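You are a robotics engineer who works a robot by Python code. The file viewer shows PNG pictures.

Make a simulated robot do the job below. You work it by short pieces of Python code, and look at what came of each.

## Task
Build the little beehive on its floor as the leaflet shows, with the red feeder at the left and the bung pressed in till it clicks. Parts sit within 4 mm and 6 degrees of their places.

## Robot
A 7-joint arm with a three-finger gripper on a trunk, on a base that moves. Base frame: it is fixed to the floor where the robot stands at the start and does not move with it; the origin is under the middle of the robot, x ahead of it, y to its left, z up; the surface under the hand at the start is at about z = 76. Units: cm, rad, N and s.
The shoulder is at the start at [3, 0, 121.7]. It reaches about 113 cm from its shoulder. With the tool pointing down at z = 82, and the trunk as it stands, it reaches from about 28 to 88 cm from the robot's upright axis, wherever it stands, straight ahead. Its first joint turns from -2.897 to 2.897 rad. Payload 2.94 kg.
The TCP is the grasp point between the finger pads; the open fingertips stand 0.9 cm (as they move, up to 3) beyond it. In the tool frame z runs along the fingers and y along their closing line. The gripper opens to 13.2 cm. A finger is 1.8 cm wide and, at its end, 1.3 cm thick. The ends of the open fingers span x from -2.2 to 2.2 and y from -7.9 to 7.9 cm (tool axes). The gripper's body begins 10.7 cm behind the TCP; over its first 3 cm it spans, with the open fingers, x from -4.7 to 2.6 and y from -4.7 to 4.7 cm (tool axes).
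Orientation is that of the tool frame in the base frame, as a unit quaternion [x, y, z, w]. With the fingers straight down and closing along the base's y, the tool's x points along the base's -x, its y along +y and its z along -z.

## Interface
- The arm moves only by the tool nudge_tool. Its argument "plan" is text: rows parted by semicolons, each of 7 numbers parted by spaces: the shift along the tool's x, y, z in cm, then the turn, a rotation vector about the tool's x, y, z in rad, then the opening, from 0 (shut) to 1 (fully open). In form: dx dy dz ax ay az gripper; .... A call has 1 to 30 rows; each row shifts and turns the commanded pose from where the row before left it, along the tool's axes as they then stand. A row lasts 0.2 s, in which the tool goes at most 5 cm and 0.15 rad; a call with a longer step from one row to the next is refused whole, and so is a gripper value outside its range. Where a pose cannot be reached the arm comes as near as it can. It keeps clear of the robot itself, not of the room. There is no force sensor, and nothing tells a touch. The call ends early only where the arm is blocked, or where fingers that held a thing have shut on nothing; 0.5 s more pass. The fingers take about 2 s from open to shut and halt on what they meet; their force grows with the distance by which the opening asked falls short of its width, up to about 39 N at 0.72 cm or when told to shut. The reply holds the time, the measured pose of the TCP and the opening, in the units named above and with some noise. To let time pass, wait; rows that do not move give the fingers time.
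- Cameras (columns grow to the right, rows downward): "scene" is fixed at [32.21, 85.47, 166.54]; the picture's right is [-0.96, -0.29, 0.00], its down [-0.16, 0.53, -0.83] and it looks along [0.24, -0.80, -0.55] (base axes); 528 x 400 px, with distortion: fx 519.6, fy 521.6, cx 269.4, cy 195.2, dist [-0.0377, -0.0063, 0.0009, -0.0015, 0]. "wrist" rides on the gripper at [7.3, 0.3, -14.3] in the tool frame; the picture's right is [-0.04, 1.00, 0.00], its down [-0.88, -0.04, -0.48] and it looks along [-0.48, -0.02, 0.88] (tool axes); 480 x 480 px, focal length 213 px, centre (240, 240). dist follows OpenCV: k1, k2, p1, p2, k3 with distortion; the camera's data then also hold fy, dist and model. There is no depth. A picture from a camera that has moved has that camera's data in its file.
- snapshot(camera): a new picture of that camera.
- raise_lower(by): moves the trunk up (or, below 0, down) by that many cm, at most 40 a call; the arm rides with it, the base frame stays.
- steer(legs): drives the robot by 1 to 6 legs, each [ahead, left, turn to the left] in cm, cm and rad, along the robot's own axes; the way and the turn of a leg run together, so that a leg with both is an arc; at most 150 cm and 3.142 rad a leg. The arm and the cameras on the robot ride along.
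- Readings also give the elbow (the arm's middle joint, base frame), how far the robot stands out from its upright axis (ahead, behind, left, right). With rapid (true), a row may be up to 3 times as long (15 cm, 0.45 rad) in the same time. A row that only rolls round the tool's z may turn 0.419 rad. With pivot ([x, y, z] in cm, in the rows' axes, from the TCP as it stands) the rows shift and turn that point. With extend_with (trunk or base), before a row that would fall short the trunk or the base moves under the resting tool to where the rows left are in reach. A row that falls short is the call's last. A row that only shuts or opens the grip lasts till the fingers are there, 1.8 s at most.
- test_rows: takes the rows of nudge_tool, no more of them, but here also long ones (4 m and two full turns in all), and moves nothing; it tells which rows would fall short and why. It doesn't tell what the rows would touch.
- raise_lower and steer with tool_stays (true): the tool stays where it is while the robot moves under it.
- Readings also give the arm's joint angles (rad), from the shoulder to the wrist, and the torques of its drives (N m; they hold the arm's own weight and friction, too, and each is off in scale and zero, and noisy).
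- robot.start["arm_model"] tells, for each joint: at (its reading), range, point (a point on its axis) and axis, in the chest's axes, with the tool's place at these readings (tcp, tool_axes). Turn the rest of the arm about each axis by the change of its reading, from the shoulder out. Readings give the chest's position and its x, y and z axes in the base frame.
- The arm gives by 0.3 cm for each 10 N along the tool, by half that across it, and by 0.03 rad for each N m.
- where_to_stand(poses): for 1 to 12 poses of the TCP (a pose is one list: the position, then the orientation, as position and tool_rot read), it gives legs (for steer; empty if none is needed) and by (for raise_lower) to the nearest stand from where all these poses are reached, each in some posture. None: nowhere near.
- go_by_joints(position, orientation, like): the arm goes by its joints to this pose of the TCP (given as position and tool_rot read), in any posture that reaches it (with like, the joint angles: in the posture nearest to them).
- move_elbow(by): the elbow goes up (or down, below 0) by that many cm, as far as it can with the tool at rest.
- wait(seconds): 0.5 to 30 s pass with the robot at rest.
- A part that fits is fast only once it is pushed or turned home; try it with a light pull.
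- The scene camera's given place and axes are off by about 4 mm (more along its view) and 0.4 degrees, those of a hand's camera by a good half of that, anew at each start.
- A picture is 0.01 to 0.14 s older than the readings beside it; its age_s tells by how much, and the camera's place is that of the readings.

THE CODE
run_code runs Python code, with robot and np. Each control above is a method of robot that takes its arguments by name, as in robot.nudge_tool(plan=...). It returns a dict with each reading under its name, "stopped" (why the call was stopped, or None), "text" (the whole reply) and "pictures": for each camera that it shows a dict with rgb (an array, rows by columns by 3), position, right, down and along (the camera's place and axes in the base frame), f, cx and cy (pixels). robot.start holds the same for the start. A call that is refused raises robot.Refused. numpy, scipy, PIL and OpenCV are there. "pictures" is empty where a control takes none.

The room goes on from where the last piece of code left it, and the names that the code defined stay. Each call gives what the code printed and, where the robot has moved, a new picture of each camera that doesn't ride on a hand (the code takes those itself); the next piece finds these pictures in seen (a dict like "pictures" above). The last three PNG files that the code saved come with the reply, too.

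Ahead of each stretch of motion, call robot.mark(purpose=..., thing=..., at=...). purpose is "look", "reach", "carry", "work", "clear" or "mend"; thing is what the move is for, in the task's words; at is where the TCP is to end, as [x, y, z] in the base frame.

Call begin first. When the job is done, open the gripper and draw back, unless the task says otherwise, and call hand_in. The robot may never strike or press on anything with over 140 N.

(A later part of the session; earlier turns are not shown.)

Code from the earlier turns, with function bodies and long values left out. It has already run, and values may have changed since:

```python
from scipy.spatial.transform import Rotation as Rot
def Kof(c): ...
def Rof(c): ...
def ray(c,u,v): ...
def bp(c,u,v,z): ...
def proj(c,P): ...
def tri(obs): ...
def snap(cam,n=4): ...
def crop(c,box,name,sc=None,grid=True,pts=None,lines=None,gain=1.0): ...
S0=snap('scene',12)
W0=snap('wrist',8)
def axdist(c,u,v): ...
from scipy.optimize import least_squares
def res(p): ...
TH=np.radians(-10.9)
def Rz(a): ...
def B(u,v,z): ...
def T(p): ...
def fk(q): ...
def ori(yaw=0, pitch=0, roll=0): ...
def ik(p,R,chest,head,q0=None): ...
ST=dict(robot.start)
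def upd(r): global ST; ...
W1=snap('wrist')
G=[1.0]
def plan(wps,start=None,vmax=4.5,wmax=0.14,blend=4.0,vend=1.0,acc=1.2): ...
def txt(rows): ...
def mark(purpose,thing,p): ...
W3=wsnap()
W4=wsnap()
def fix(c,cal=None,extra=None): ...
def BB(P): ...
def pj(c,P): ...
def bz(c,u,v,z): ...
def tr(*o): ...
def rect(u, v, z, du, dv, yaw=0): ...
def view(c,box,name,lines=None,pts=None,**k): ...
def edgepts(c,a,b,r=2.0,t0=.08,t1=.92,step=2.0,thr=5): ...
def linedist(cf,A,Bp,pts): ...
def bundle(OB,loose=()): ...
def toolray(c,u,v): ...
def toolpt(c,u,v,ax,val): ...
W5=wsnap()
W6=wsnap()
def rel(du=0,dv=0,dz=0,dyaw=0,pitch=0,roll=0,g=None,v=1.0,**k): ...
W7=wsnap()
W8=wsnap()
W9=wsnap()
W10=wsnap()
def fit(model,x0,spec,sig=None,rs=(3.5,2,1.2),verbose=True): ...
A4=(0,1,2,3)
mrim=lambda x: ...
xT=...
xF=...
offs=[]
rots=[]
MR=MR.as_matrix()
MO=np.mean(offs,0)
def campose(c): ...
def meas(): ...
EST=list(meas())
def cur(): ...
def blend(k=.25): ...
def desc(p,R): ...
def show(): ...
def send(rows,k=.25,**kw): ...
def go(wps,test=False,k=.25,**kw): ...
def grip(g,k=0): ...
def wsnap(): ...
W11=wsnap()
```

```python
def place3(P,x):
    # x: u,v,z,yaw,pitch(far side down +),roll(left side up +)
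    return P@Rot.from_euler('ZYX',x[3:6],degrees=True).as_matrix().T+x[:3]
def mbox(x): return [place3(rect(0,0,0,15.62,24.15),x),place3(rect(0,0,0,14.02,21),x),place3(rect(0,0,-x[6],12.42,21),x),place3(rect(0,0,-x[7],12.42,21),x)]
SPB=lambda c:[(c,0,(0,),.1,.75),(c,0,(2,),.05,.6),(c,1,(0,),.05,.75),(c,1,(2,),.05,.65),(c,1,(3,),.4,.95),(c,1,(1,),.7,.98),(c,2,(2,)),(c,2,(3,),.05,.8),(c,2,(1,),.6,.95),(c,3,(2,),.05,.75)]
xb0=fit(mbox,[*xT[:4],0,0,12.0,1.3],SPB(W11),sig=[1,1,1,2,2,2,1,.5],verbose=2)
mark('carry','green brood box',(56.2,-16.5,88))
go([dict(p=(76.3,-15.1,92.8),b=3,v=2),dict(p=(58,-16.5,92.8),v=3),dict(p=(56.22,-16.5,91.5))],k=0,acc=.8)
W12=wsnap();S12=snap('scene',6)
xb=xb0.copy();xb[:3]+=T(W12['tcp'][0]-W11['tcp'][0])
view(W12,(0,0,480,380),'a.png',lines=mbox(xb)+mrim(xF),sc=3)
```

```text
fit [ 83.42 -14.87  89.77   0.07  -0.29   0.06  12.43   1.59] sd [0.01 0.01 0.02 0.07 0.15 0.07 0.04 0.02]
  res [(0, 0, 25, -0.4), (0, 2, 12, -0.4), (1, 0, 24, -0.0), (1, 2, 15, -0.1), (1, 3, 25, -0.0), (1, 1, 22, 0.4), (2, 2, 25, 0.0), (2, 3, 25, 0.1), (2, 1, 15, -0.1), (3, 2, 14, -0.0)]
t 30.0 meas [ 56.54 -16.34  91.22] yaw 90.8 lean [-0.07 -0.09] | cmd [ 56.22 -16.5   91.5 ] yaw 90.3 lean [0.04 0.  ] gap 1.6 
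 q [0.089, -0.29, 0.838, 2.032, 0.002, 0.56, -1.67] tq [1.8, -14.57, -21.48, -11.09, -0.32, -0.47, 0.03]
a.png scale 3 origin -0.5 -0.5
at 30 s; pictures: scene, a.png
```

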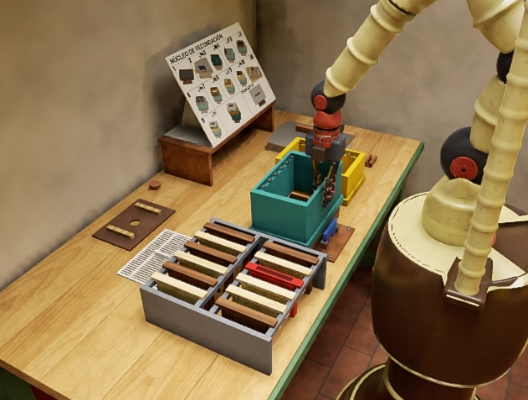

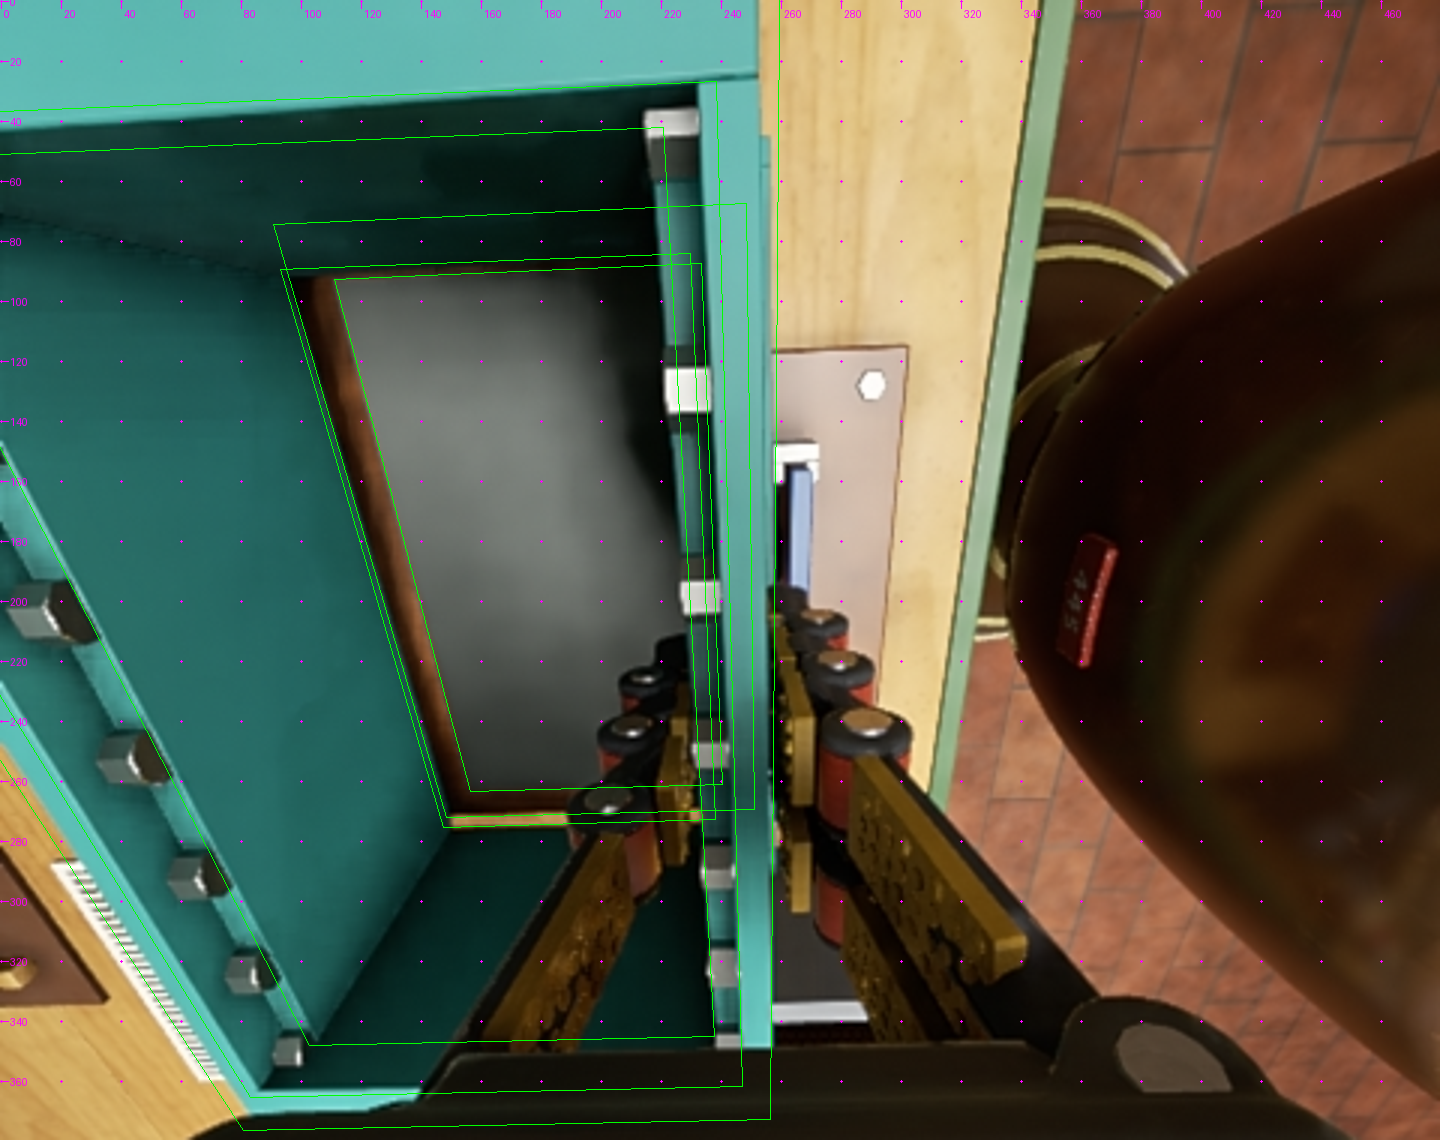

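```python
def carried(x,c0,c1):
    (p0,R0),(p1,R1)=c0['tcp'],c1['tcp'];D=Rz(TH).T@R1@R0.T@Rz(TH);y=np.array(x,float)
    y[:3]=T(p1)+D@(x[:3]-T(p0));y[3:6]=Rot.from_matrix(D@Rot.from_euler('ZYX',x[3:6],degrees=True).as_matrix()).as_euler('ZYX',degrees=True);return y
xb=carried(xb0,W11,W12);print(xb)
xb=fit(mbox,xb,SPB(W12),sig=[1,1,1,2,2,2,.001,.001],verbose=2,rs=(5,3,2,1.2))
xf=fit(mrim,xF,[(W12,1,(2,)),(W12,1,(3,),.1,.6),(W12,0,(1,),.65,.95),(W12,1,(1,),.65,.95)],sig=[1,1,.001,.2,.001,.001,.001,.001],verbose=2,rs=(2,1.2))
print('bottom centre',place3(np.array([[0,0,-13.4]]),xb))
view(W12,(0,0,320,380),'a.png',lines=mbox(xb)[:3]+mrim(xf)[1:]+[rect(53.52,-16.48,81.4,.8,8)],sc=3,gain=1.5)
view(S12,(240,150,360,265),'b.png',lines=mbox(xb)[:1]+[place3(rect(0,0,-13.35,16.9,25.4),xb)])
```

```text
[ 63.41 -16.35  94.75   0.67   0.05   0.    12.43   1.59]
fit [ 63.49 -16.33  94.66   0.81   0.98  -0.03  12.43   1.59] sd [0.01 0.01 0.02 0.07 0.1  0.07 0.   0.  ]
  res [(0, 0, 22, 0.3), (0, 2, 13, -0.1), (1, 0, 25, -0.2), (1, 2, 15, -0.1), (1, 3, 25, 0.0), (1, 1, 22, 0.4), (2, 2, 25, 0.1), (2, 3, 18, 0.0), (2, 1, 15, -0.3), (3, 2, 14, -0.0)]
fit [ 63.28 -16.49  79.54   0.3   15.61  24.16  12.5   21.04] sd [0.02 0.02 0.   0.15 0.   0.   0.   0.  ]
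  res [(1, 2, 25, -0.1), (1, 3, 25, 0.1), (0, 1, 15, 0.6), (1, 1, 12, 0.2)]
bottom centre [[ 63.26 -16.34  81.27]]
a.png scale 3 origin -0.5 -0.5
b.png scale 9 origin 239.5 149.5
at 30 s; pictures: a.png, b.png
```

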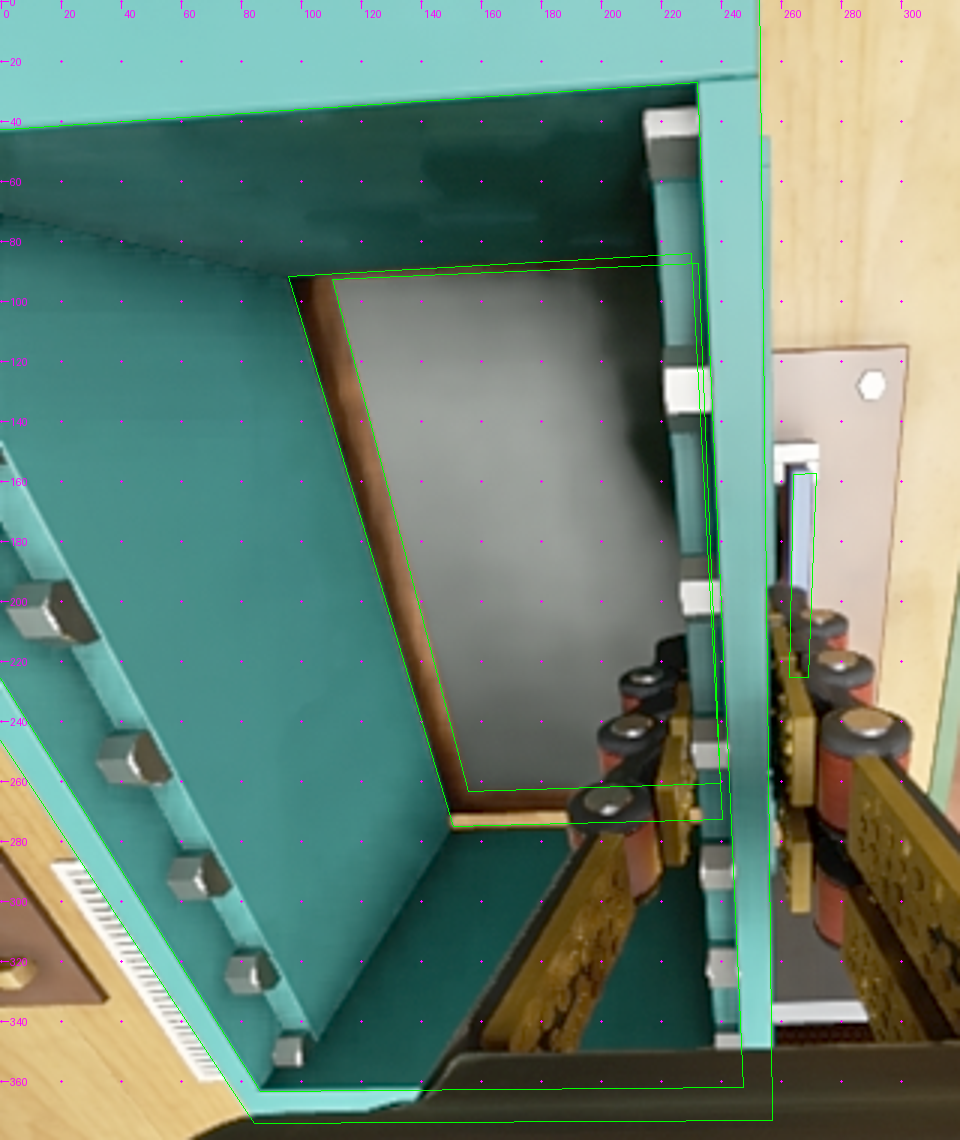

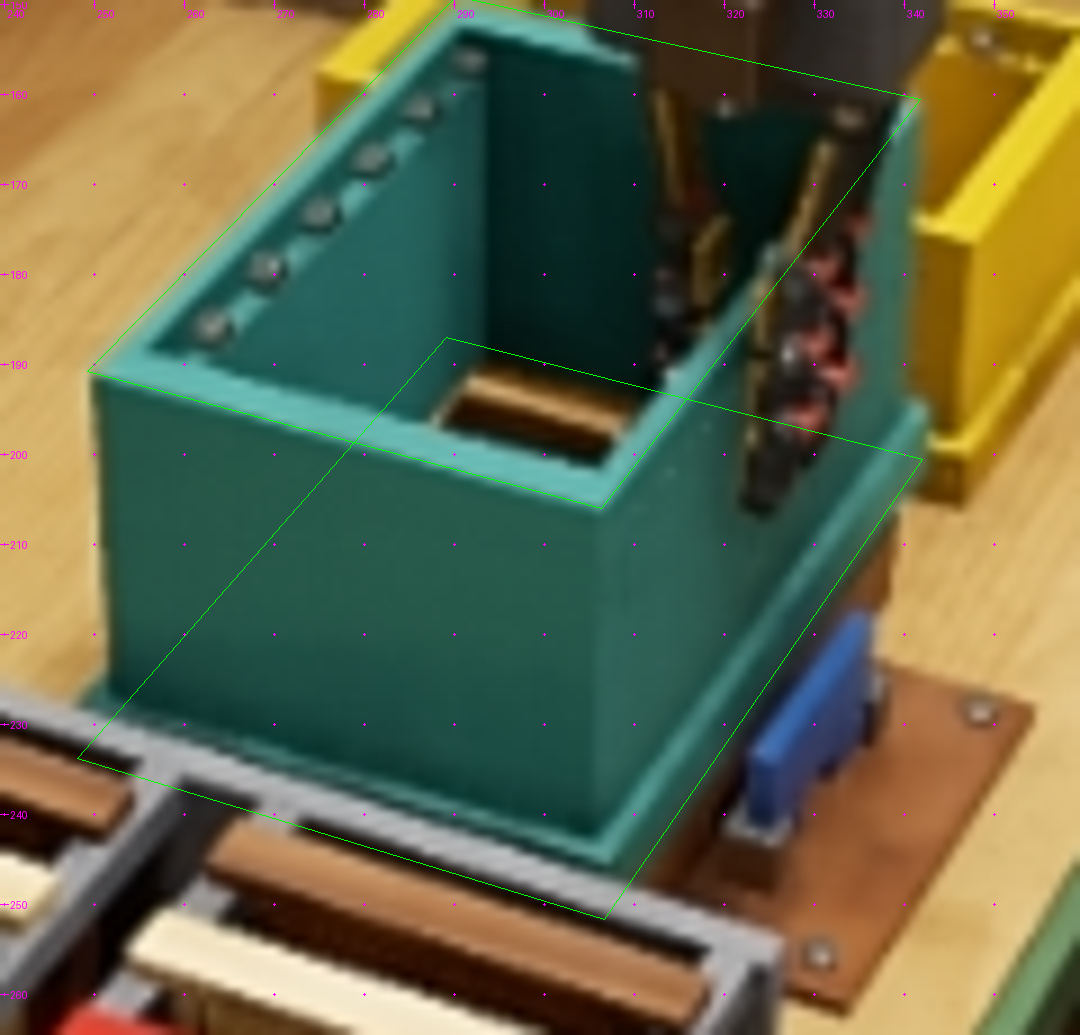

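```python
def tcp_for(x,y):
    """commanded TCP pose that takes the held part from pose x to pose y"""
    D=(Rot.from_euler('ZYX',y[3:6],degrees=True)*Rot.from_euler('ZYX',x[3:6],degrees=True).inv()).as_matrix()
    p,R=cur();return dict(p=np.array(y[:3])+D@(T(p)-x[:3]),R=Rz(TH)@D@Rz(TH).T@R)
go([dict(tcp_for(xb,[63.27,-16.49,93.25,0.3,0,0]),v=.7)],k=0)
W13=wsnap()
xb2=fit(mbox,carried(xb,W12,W13),SPB(W13),sig=[1,1,1,2,2,2,.001,.001],rs=(3,2,1.2))
xf=fit(mrim,xF,[(W13,1,(2,)),(W13,1,(3,),.1,.6),(W13,1,(1,),.65,.95)],sig=[1,1,.001,.2,.001,.001,.001,.001],verbose=2,rs=(1.5,1.2))
view(W13,(60,60,320,300),'a.png',lines=mbox(xb2)[2:3]+mrim(xf)[1:],gain=1.5)
```

```text
t 31.3 meas [ 56.25 -16.51  89.78] yaw 90.2 lean [1.2 0.2] | cmd [ 56.05 -16.6   89.96] yaw 89.8 lean [1.03 0.04] gap 1.6 
 q [0.101, -0.311, 0.901, 2.019, 0.016, 0.508, -1.684] tq [2.31, -14.63, -21.62, -10.75, -0.26, -0.57, -0.09]
fit [ 63.26 -16.63  93.37   0.19  -0.33   0.25  12.43   1.59] sd [0.01 0.01 0.02 0.07 0.1  0.07 0.   0.  ]
  res 0.17244833760481182
fit [ 63.33 -16.49  79.54   0.27  15.61  24.16  12.5   21.04] sd [0.03 0.01 0.   0.15 0.   0.   0.   0.  ]
  res [(1, 2, 22, -0.0), (1, 3, 25, -0.1), (1, 1, 12, -0.1)]
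a.png scale 4 origin 59.5 59.5
at 31 s; pictures: scene, a.png
```

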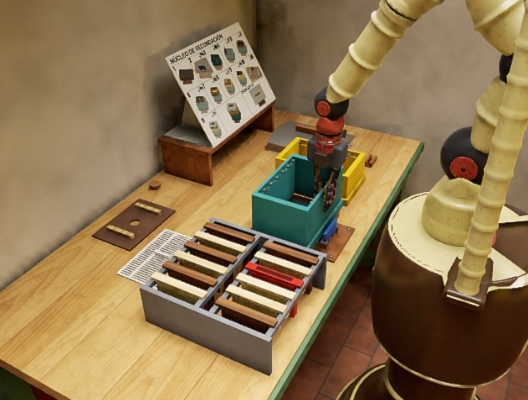

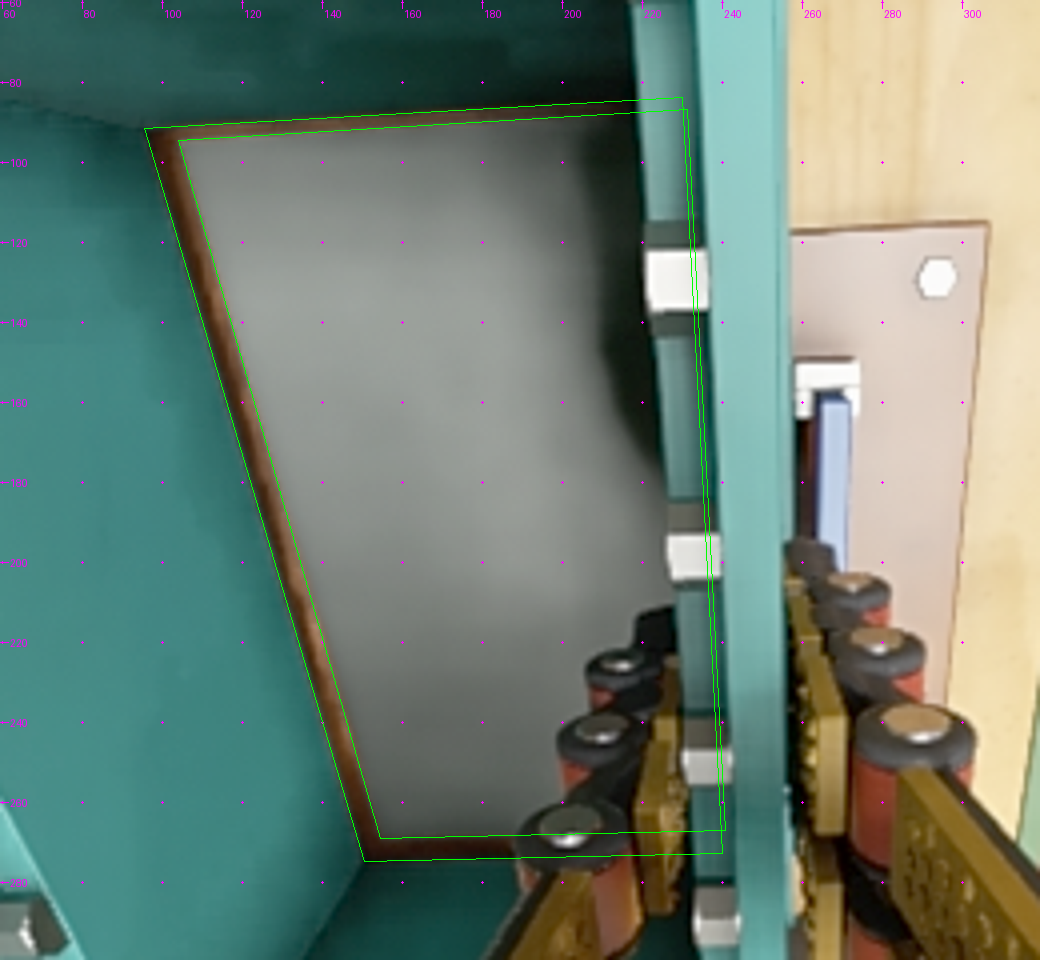

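```python
rel(0,0.05,-1.52,v=.5,k=0)
W14=wsnap()
xb3=fit(mbox,carried(xb2,W13,W14),SPB(W14),sig=[1,1,1,2,2,2,.001,.001],rs=(3,2,1.2))
view(W14,(60,60,320,300),'a.png',gain=1.5)
```

```text
t 32.3 meas [ 56.11 -16.43  88.53] yaw 90.2 lean [ 1.07 -0.14] | cmd [ 56.05 -16.55  88.44] yaw 89.8 lean [1.03 0.04] gap 1.6 
 q [0.098, -0.288, 0.922, 2.011, 0.005, 0.476, -1.672] tq [3.17, -12.72, -20.16, -9.4, -0.01, -0.43, -0.24]
fit [ 63.19 -16.59  92.03   0.28  -0.3    0.06  12.43   1.59] sd [0.01 0.01 0.02 0.07 0.1  0.07 0.   0.  ]
  res 0.2043662914946456
a.png scale 4 origin 59.5 59.5
at 32 s; pictures: scene, a.png
```

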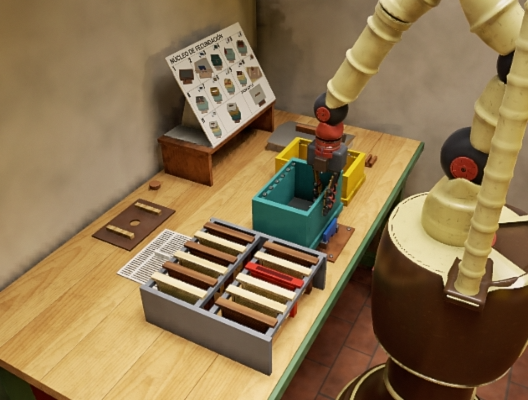

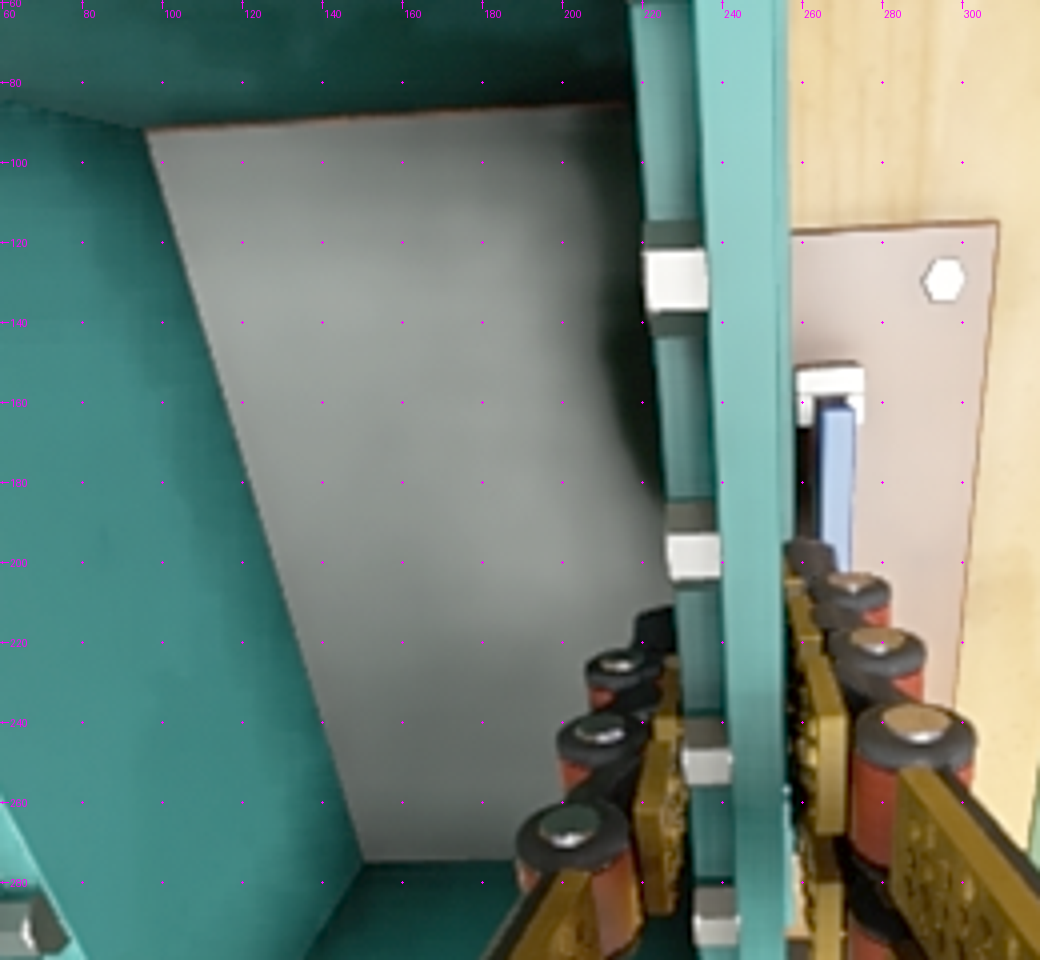

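```python
view(W10,(210,280,460,360),'a.png',sc=6)
print('rack corner',tr((W10,449.5,296.3),(S0,326,253.5)))
print('bar n6 near R',tr((W10,440.5,317.5),(S0,318.5,258.5)),tr((W10,436,326),(S0,315.8,261.8)))
print('bar f6 far R',tr((W10,230.5,324.5),(S0,206.5,221)),tr((W10,231,334),(S0,203,224.3)))
```

```text
a.png scale 6 origin 209.5 279.5
rack corner (array([47.68,  0.69, 86.97]), array([-1.31,  0.22,  0.57, -0.23]))
bar n6 near R (array([48.22,  4.03, 87.74]), array([-0.92,  0.14,  0.44, -0.15])) (array([48.3,  5.6, 87.9]), array([-0.2 ,  0.03,  0.1 , -0.03]))
bar f6 far R (array([78.97,  4.08, 87.77]), array([-0.56,  0.36,  0.35,  0.17])) (array([78.93,  5.84, 87.98]), array([-0.02,  0.01,  0.01,  0.01]))
at 32 s; pictures: a.png
```

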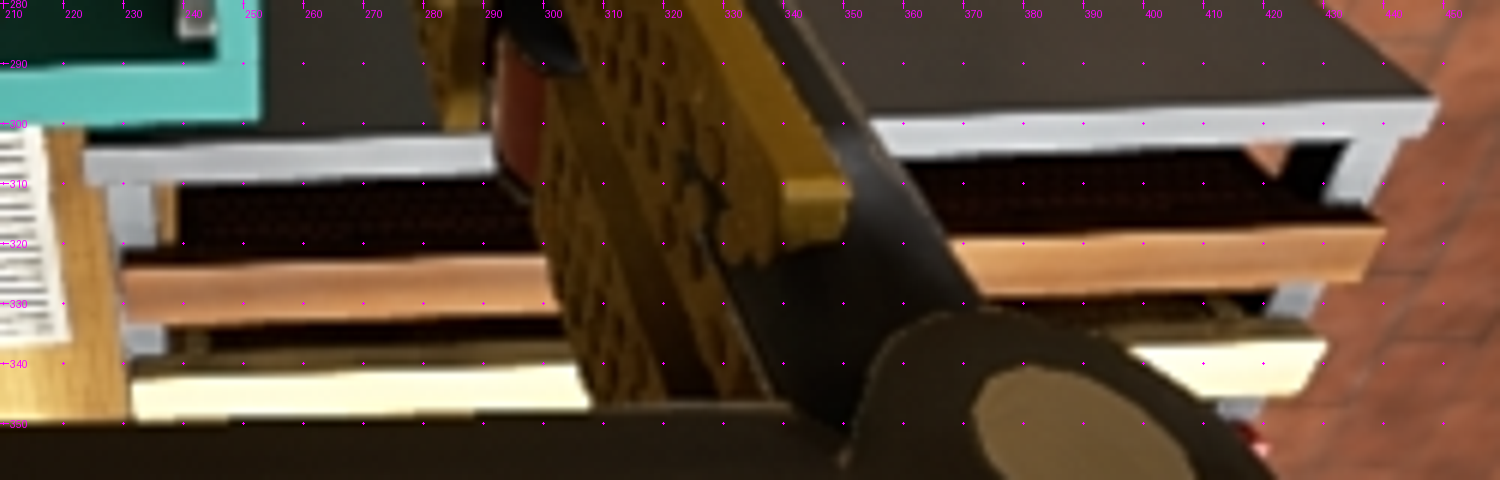

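```python
pr=bz(S0,274,273,87.9);print(pr)
mark('clear','green brood box',(56.1,-16.5,97))
grip(0.26)
W15=wsnap()
mark('reach','red feeder',(55.1,pr[1],90.1))
go([dict(p=(56.1,-16.5,96),R=ori(90),b=1,v=3),dict(p=(56,-12,100),R=ori(80),b=5),dict(p=(55.1,5,99),R=ori(15),b=6),dict(p=(55.1,pr[1],94),R=ori(0))])
W16=wsnap()
xH=fit(mbox,xb3,SPB(W15),sig=[1,1,1,2,2,2,.001,.001],rs=(3,2,1.2))
view(W16,(0,0,480,380),'a.png',lines=mbox(xH)[:2],sc=3)
```

```text
[55.02 13.33 87.9 ]
t 33.3 meas [ 56.24 -16.52  88.37] yaw 90.0 lean [1.36 0.21] | cmd [ 56.05 -16.55  88.44] yaw 89.8 lean [1.03 0.04] gap 3.48 
 q [0.101, -0.288, 0.923, 2.011, 0.014, 0.468, -1.681] tq [2.49, -12.59, -18.44, -8.0, -0.28, -0.24, -0.07]
t 37.4 meas [55.03 13.29 94.13] yaw 0.3 lean [ 0.13 -0.1 ] | cmd [55.08 13.32 94.03] yaw 0.1 lean [ 0.03 -0.02] gap 3.48 
 q [-0.674, -0.168, 0.796, 1.827, -0.003, 0.681, 0.677] tq [2.59, -15.75, -20.77, -10.28, -0.23, -0.24, -0.09]
fit [ 63.2  -16.61  92.     0.24  -0.31   0.14  12.43   1.59] sd [0.01 0.01 0.02 0.07 0.1  0.07 0.   0.  ]
  res 0.20675004546197567
a.png scale 3 origin -0.5 -0.5
at 37 s; pictures: scene, a.png
```

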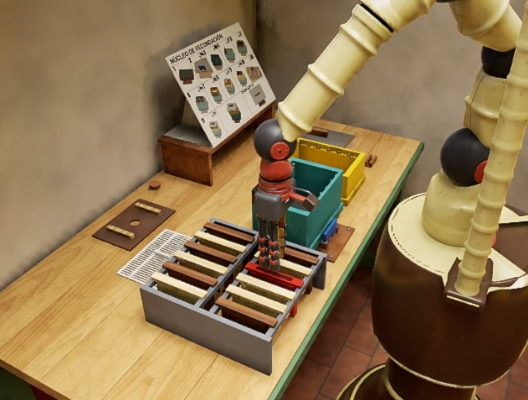

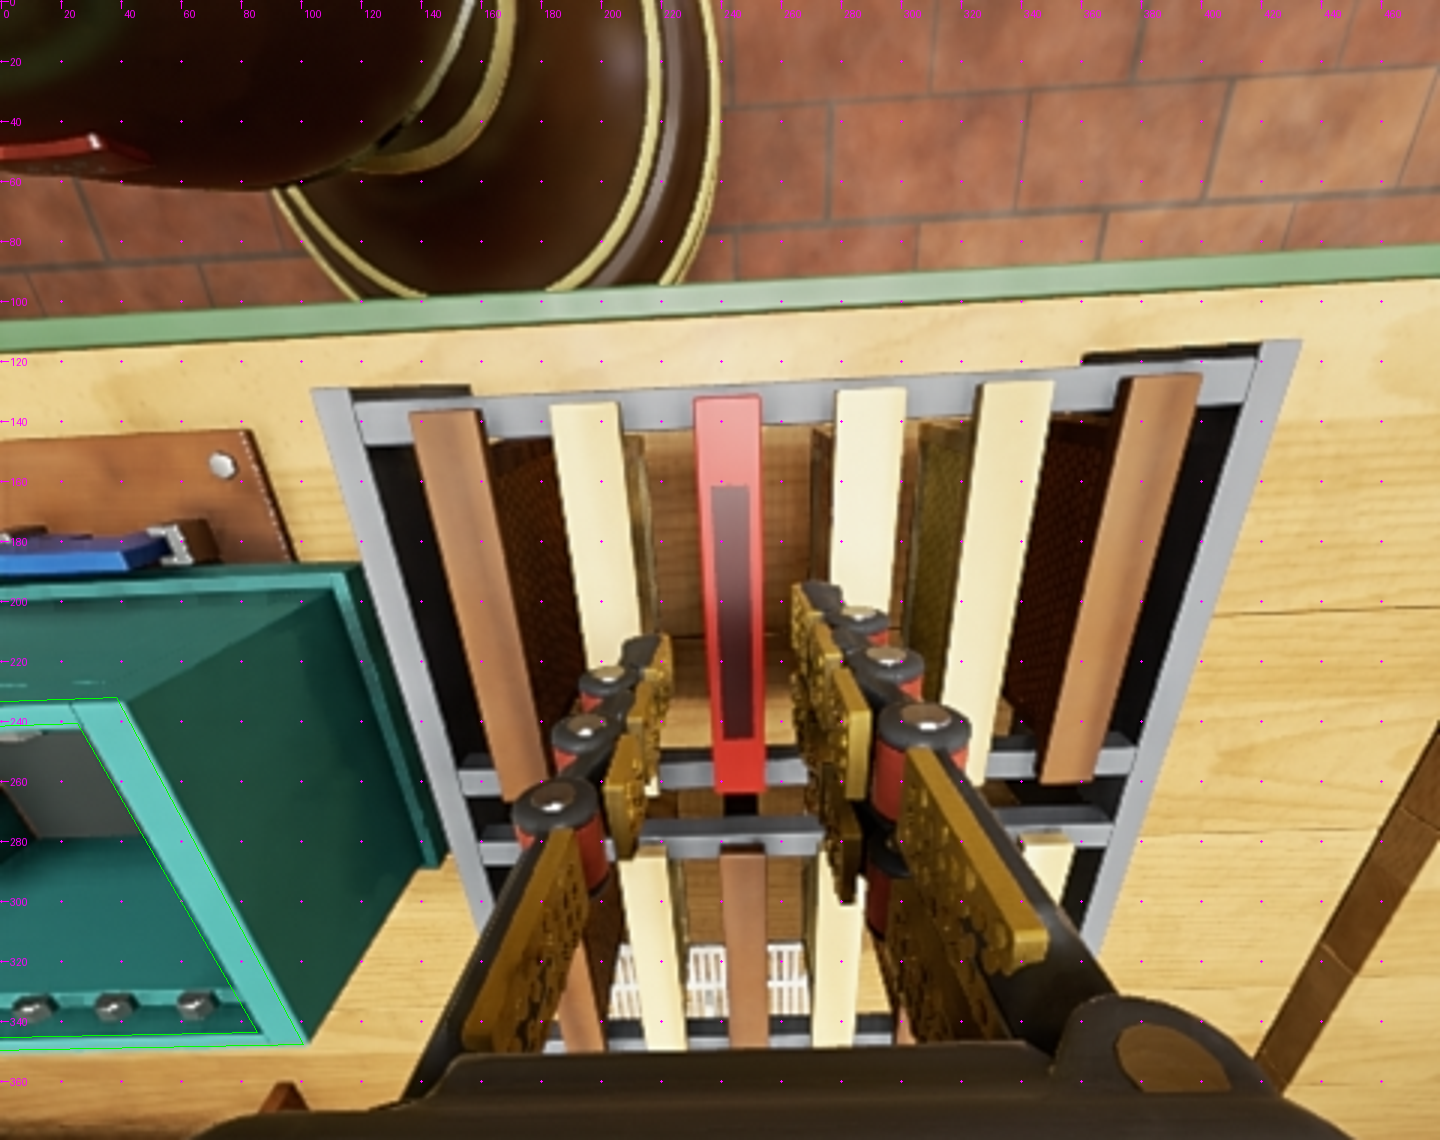

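```python
def mrack(x):
    un,uf,v0,pit,z,L,w,yaw=x
    return [rect(u-np.radians(yaw)*pit*(i-2),v0+pit*(i-2)+np.radians(yaw)*(u-un),z,L,w,yaw) for u in (un,uf) for i in range(6)]
sp=[(W16,i,A4) for i in (0,2,4,5)]+[(W16,1,(0,)),(W16,3,(0,)),(W16,8,(0,)),(W16,8,(1,),.05,.7),(W16,8,(3,),.3,.95),(W10,0,(0,)),(W10,0,(1,),.05,.6),(W10,0,(3,),.4,.95),(W10,6,(2,)),(W10,6,(1,),.4,.95),(W10,6,(3,),.05,.6)]+[(S0,i,A4) for i in range(12)]
xR=fit(mrack,[55.1,72.1,13.35,4.25,87.9,13.6,2,0],sp,verbose=2)
view(W16,(100,100,440,360),'a.png',lines=mrack(xR),sc=4)
view(S0,(135,210,335,350),'b.png',lines=mrack(xR),sc=7,gain=1.4)
view(W11,(0,180,120,370),'c.png',gain=1.4)
```

```text
fit [55.19 72.06 13.42  4.19 87.88 13.82  2.01  0.03] sd [0.02 0.05 0.01 0.   0.01 0.03 0.01 0.05]
  res [(0, 0, 9, 0.5), (0, 1, 25, -0.3), (0, 2, 4, -0.4), (0, 3, 25, 0.4), (2, 0, 4, -0.1), (2, 1, 25, 0.3), (2, 2, 7, -0.3), (2, 3, 25, 0.7), (4, 0, 9, -0.1), (4, 1, 25, -0.3), (4, 2, 2, -0.3), (4, 3, 23, -0.0), (5, 0, 9, -0.7), (5, 1, 25, -0.1), (5, 2, 7, -0.1), (5, 3, 25, 0.2), (1, 0, 7, 1.0), (3, 0, 9, 0.1), (8, 0, 6, 0.5), (8, 1, 16, 0.2), (8, 3, 8, 1.0), (0, 0, 4, -0.4), (0, 1, 22, 0.9), (0, 3, 8, -1.2), (6, 2, 2, -0.8), (6, 1, 24, 0.5), (6, 3, 22, -0.9), (0, 1, 23, -0.1), (0, 2, 2, 0.3), (0, 3, 23, -0.2), (1, 0, 1, -0.4), (1, 1, 24, -0.1), (1, 2, 2, 0.2), (1, 3, 23, -0.2), (2, 0, 1, -0.9), (2, 1, 24, -0.1), (2, 2, 2, 0.3), (2, 3, 24, -0.3), (3, 0, 3, -0.6), (3, 1, 25, -0.0), (3, 2, 3, 0.4), (3, 3, 25, -0.3), (4, 0, 3, -0.5), (4, 1, 25, 0.1), (4, 2, 3, 0.5), (4, 3, 25, -0.3), (5, 0, 2, -0.4), (5, 1, 25, 0.2), (5, 2, 3, 0.7), (5, 3, 24, -0.2), (6, 0, 1, 0.0), (6, 1, 21, -0.1), (6, 2, 2, 0.1), (6, 3, 20, -0.1), (7, 0, 2, 0.4), (7, 1, 21, -0.1), (7, 2, 2, 0.2), (7, 3, 21, -0.2), (8, 0, 2, 0.6), (8, 1, 22, -0.0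), (8, 2, 1, 0.2), (8, 3, 19, 0.0), (9, 0, 3, -0.0), (9, 1, 22, -0.1), (9, 2, 1, 0.2), (9, 3, 21, -0.2), (10, 0, 2, -0.4), (10, 1, 23, -0.0), (10, 2, 3, 0.8), (10, 3, 22, 0.0), (11, 0, 3, -0.7), (11, 1, 23, 0.1), (11, 2, 3, 0.7), (11, 3, 22, -0.3)]
a.png scale 4 origin 99.5 99.5
b.png scale 7 origin 134.5 209.5
c.png scale 5 origin -0.5 179.5
at 37 s; pictures: a.png, b.png, c.png
```

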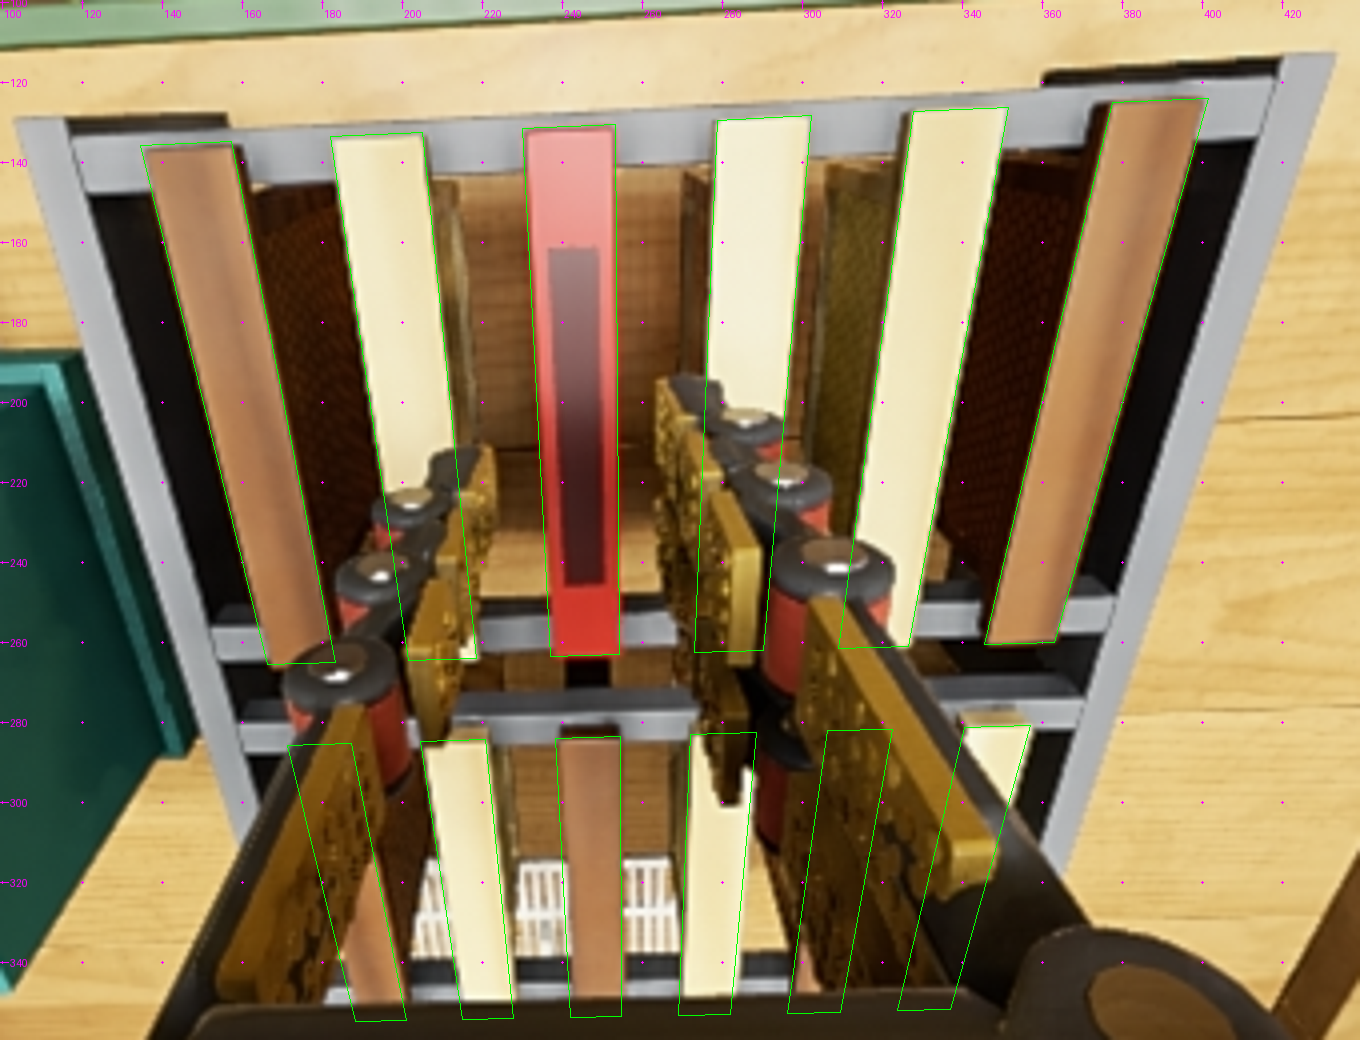

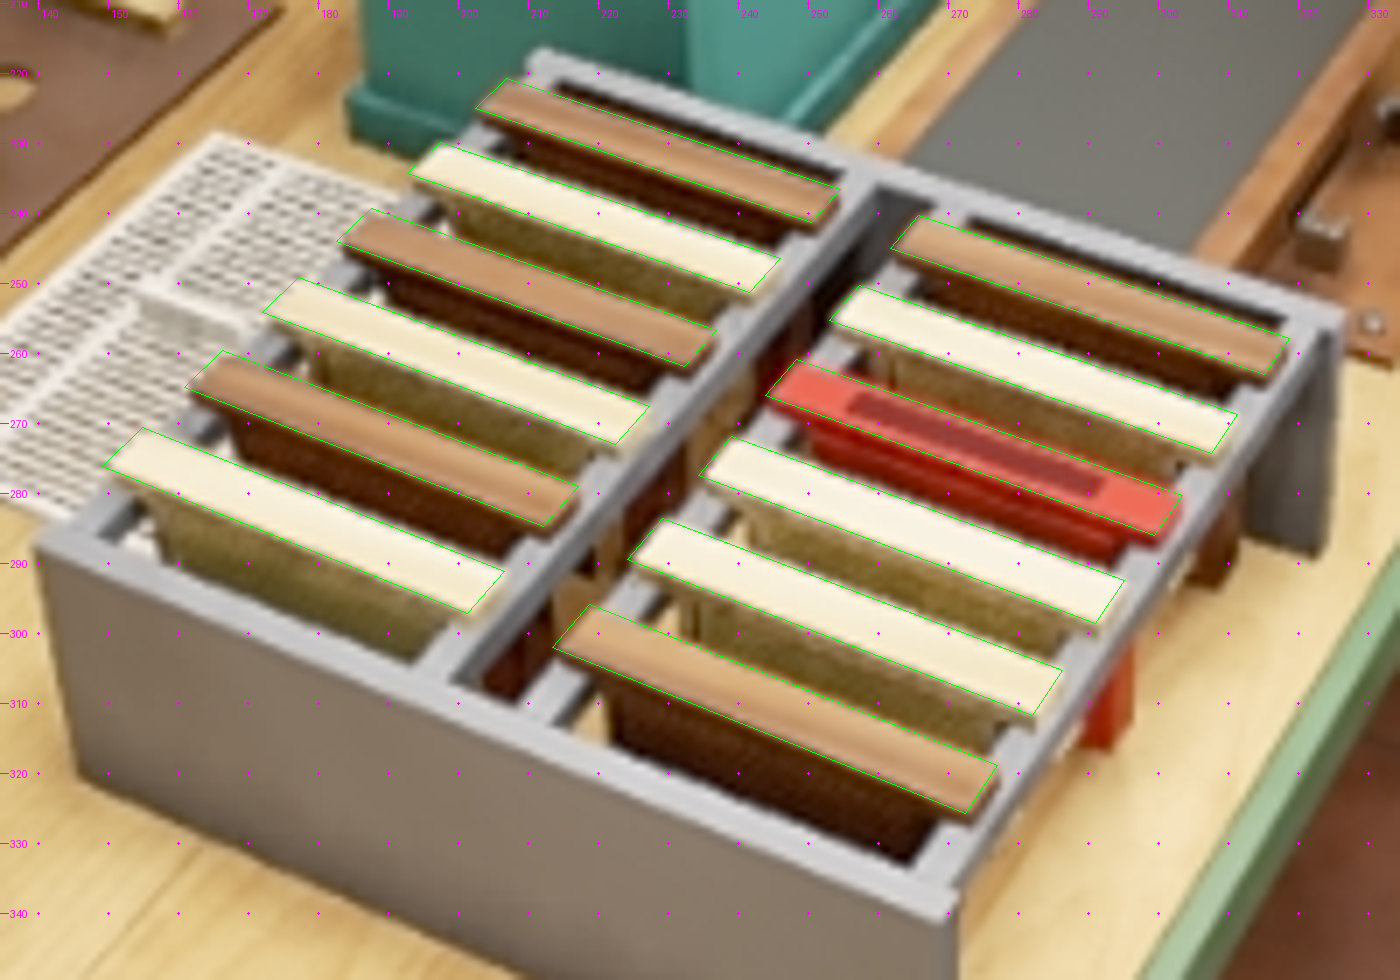

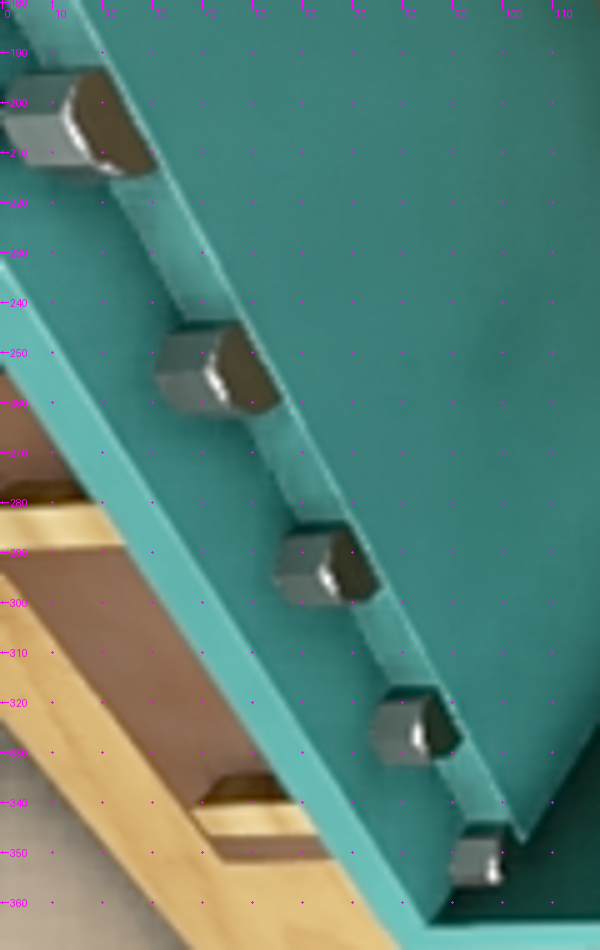

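```python
def onplane(c,u,v,ax,val):
    f=fix(c);o=T(f['position']);d=T(ray(f,u,v));return o+d*(val-o[ax])/d[ax]
print('stud face',[onplane(W11,*uv,0,83.42+6.21) for uv in [(20,193.5),(31,212),(13.5,203),(14,197),(21,212.5),(45.5,244),(55.7,259.5),(42.5,255)]])
print('ledge W16',onplane(W16,20,330.5,0,69.41),onplane(W16,24,335,0,70.21),onplane(W16,20,345,0,70.21))
print('ledge W11',onplane(W11,30,230,0,83.42+7.01),onplane(W11,40,230,0,83.42+6.21),onplane(W11,0,231.5,0,83.42+7.01))
print('bar bottom',onplane(W16,246,280.7,0,65.15),onplane(W16,212,281.3,0,65.15),onplane(W16,372.5,126,1,24.99),onplane(W16,160.5,137,1,6.04))
print('feeder bottom',onplane(S0,293.3,316.8,1,14.4),'brood',onplane(S0,308.3,294,1,5.9))
view(W16,(190,110,410,300),'a.png',gain=1.8,sc=6);view(W16,(0,300,110,360),'b.png',gain=1.3)
```

```text
stud face [array([ 89.63, -19.  ,  88.39]), array([ 89.63, -17.8 ,  88.32]), array([ 89.63, -18.62,  89.01]), array([ 89.63, -18.92,  88.81]), array([ 89.63, -17.99,  88.9 ]), array([ 89.63, -15.6 ,  88.48]), array([ 89.63, -14.28,  88.36]), array([ 89.63, -15.07,  89.03])]
ledge W16 [ 69.41 -15.1   90.6 ] [ 70.21 -14.97  90.63] [ 70.21 -14.17  92.04]
ledge W11 [ 90.43 -16.54  88.23] [ 89.63 -16.57  88.36] [ 90.43 -17.21  89.83]
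bar bottom [65.15 13.38 87.29] [65.15  9.07 87.23] [48.33 24.99 87.07] [48.49  6.04 87.17]
feeder bottom [49.51 14.4  77.81] brood [49.62  5.9  77.46]
a.png scale 6 origin 189.5 109.5
b.png scale 10 origin -0.5 299.5
at 37 s; pictures: a.png, b.png
```

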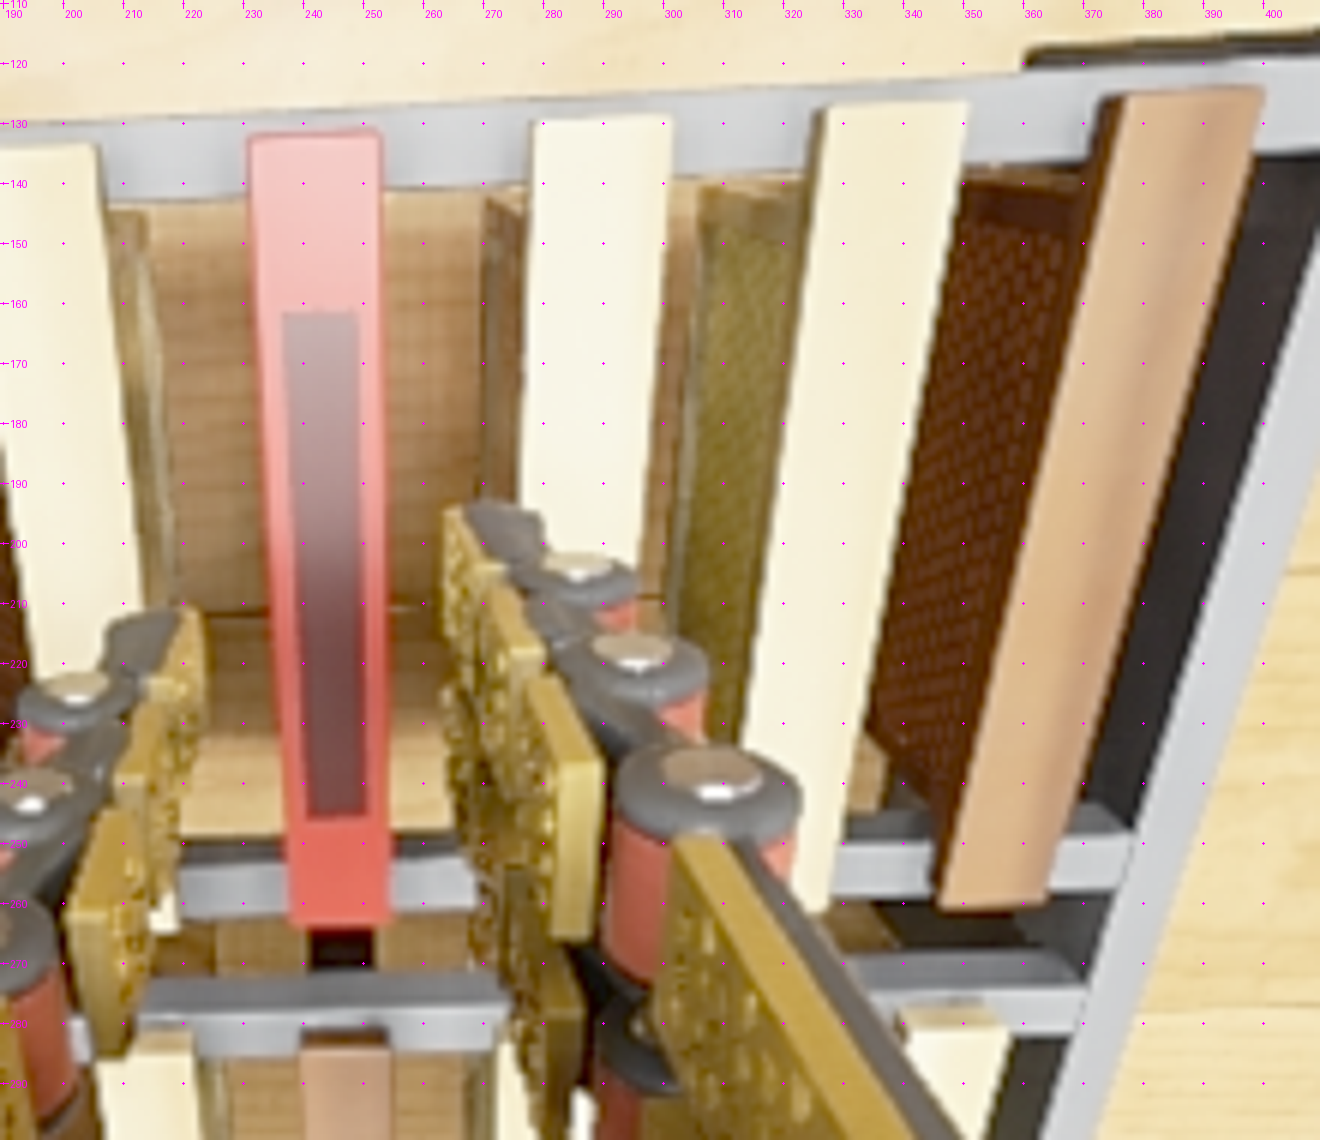

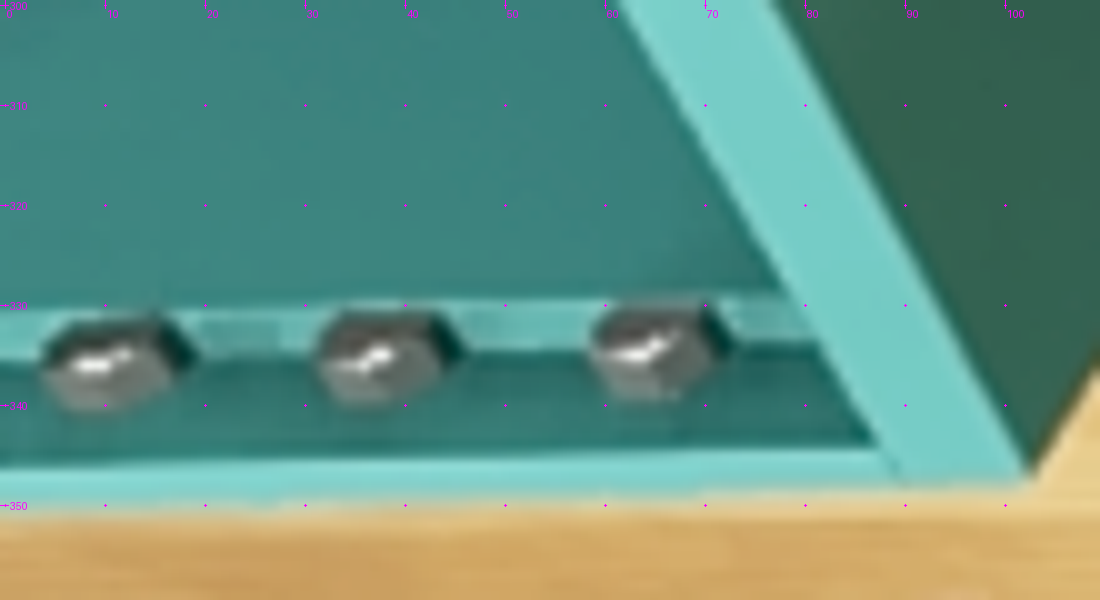

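```python
go([dict(p=(55.19,13.42,90.12),R=ori(0),g=0.22,v=1.5)])
W17=wsnap()
def mbar(x): return [place3(rect(0,0,0,13.78,2.0),x)]
SPF=lambda c:[(c,0,(0,2),.2,.8),(c,0,(1,),.02,.3),(c,0,(1,),.7,.98),(c,0,(3,),.02,.3),(c,0,(3,),.7,.98)]
x=fit(mbar,[55.19,13.42,87.88,0,0,0],SPF(W17),sig=[1,1,1,2,.01,.01],verbose=2)
grip(0)
W18=wsnap()
xg=fit(mbar,x,SPF(W18),sig=[1,1,1,2,.01,.01],verbose=2)
print('tip',toolpt(W18,255.5,195,0,2.2))
view(W18,(180,120,320,300),'a.png',lines=mbar(xg),gain=1.2)
```

```text
t 38.7 meas [55.08 13.34 90.12] yaw 0.3 lean [ 0.13 -0.1 ] | cmd [55.16 13.4  90.12] yaw 0.1 lean [ 0.03 -0.03] gap 2.89 
 q [-0.675, -0.112, 0.841, 1.813, -0.003, 0.597, 0.679] tq [1.91, -17.1, -20.99, -9.65, -0.4, -0.06, -0.01]
fit [55.3  13.46 86.99  0.42 -0.    0.  ] sd [0.02 0.01 0.18 0.15 0.01 0.01]
  res [(0, 0, 8, 0.0), (0, 1, 20, 0.2), (0, 1, 20, -0.4), (0, 3, 19, -0.5), (0, 3, 20, 0.3)]
t 39.9 meas [55.14 13.32 90.15] yaw 0.3 lean [ 0.35 -0.08] | cmd [55.16 13.4  90.12] yaw 0.1 lean [ 0.03 -0.03] gap 1.99 
 q [-0.675, -0.117, 0.843, 1.817, -0.007, 0.588, 0.682] tq [2.34, -17.49, -20.77, -9.28, -0.34, -0.1, -0.09]
fit [55.24 13.34 86.87  0.4  -0.    0.  ] sd [0.02 0.01 0.19 0.15 0.01 0.01]
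  res [(0, 0, 8, -0.0), (0, 1, 20, 0.1), (0, 1, 20, -0.6), (0, 3, 19, -0.3), (0, 3, 20, 0.2)]
tip [2.2  1.13 2.52]
a.png scale 6 origin 179.5 119.5
at 40 s; pictures: scene, a.png
```

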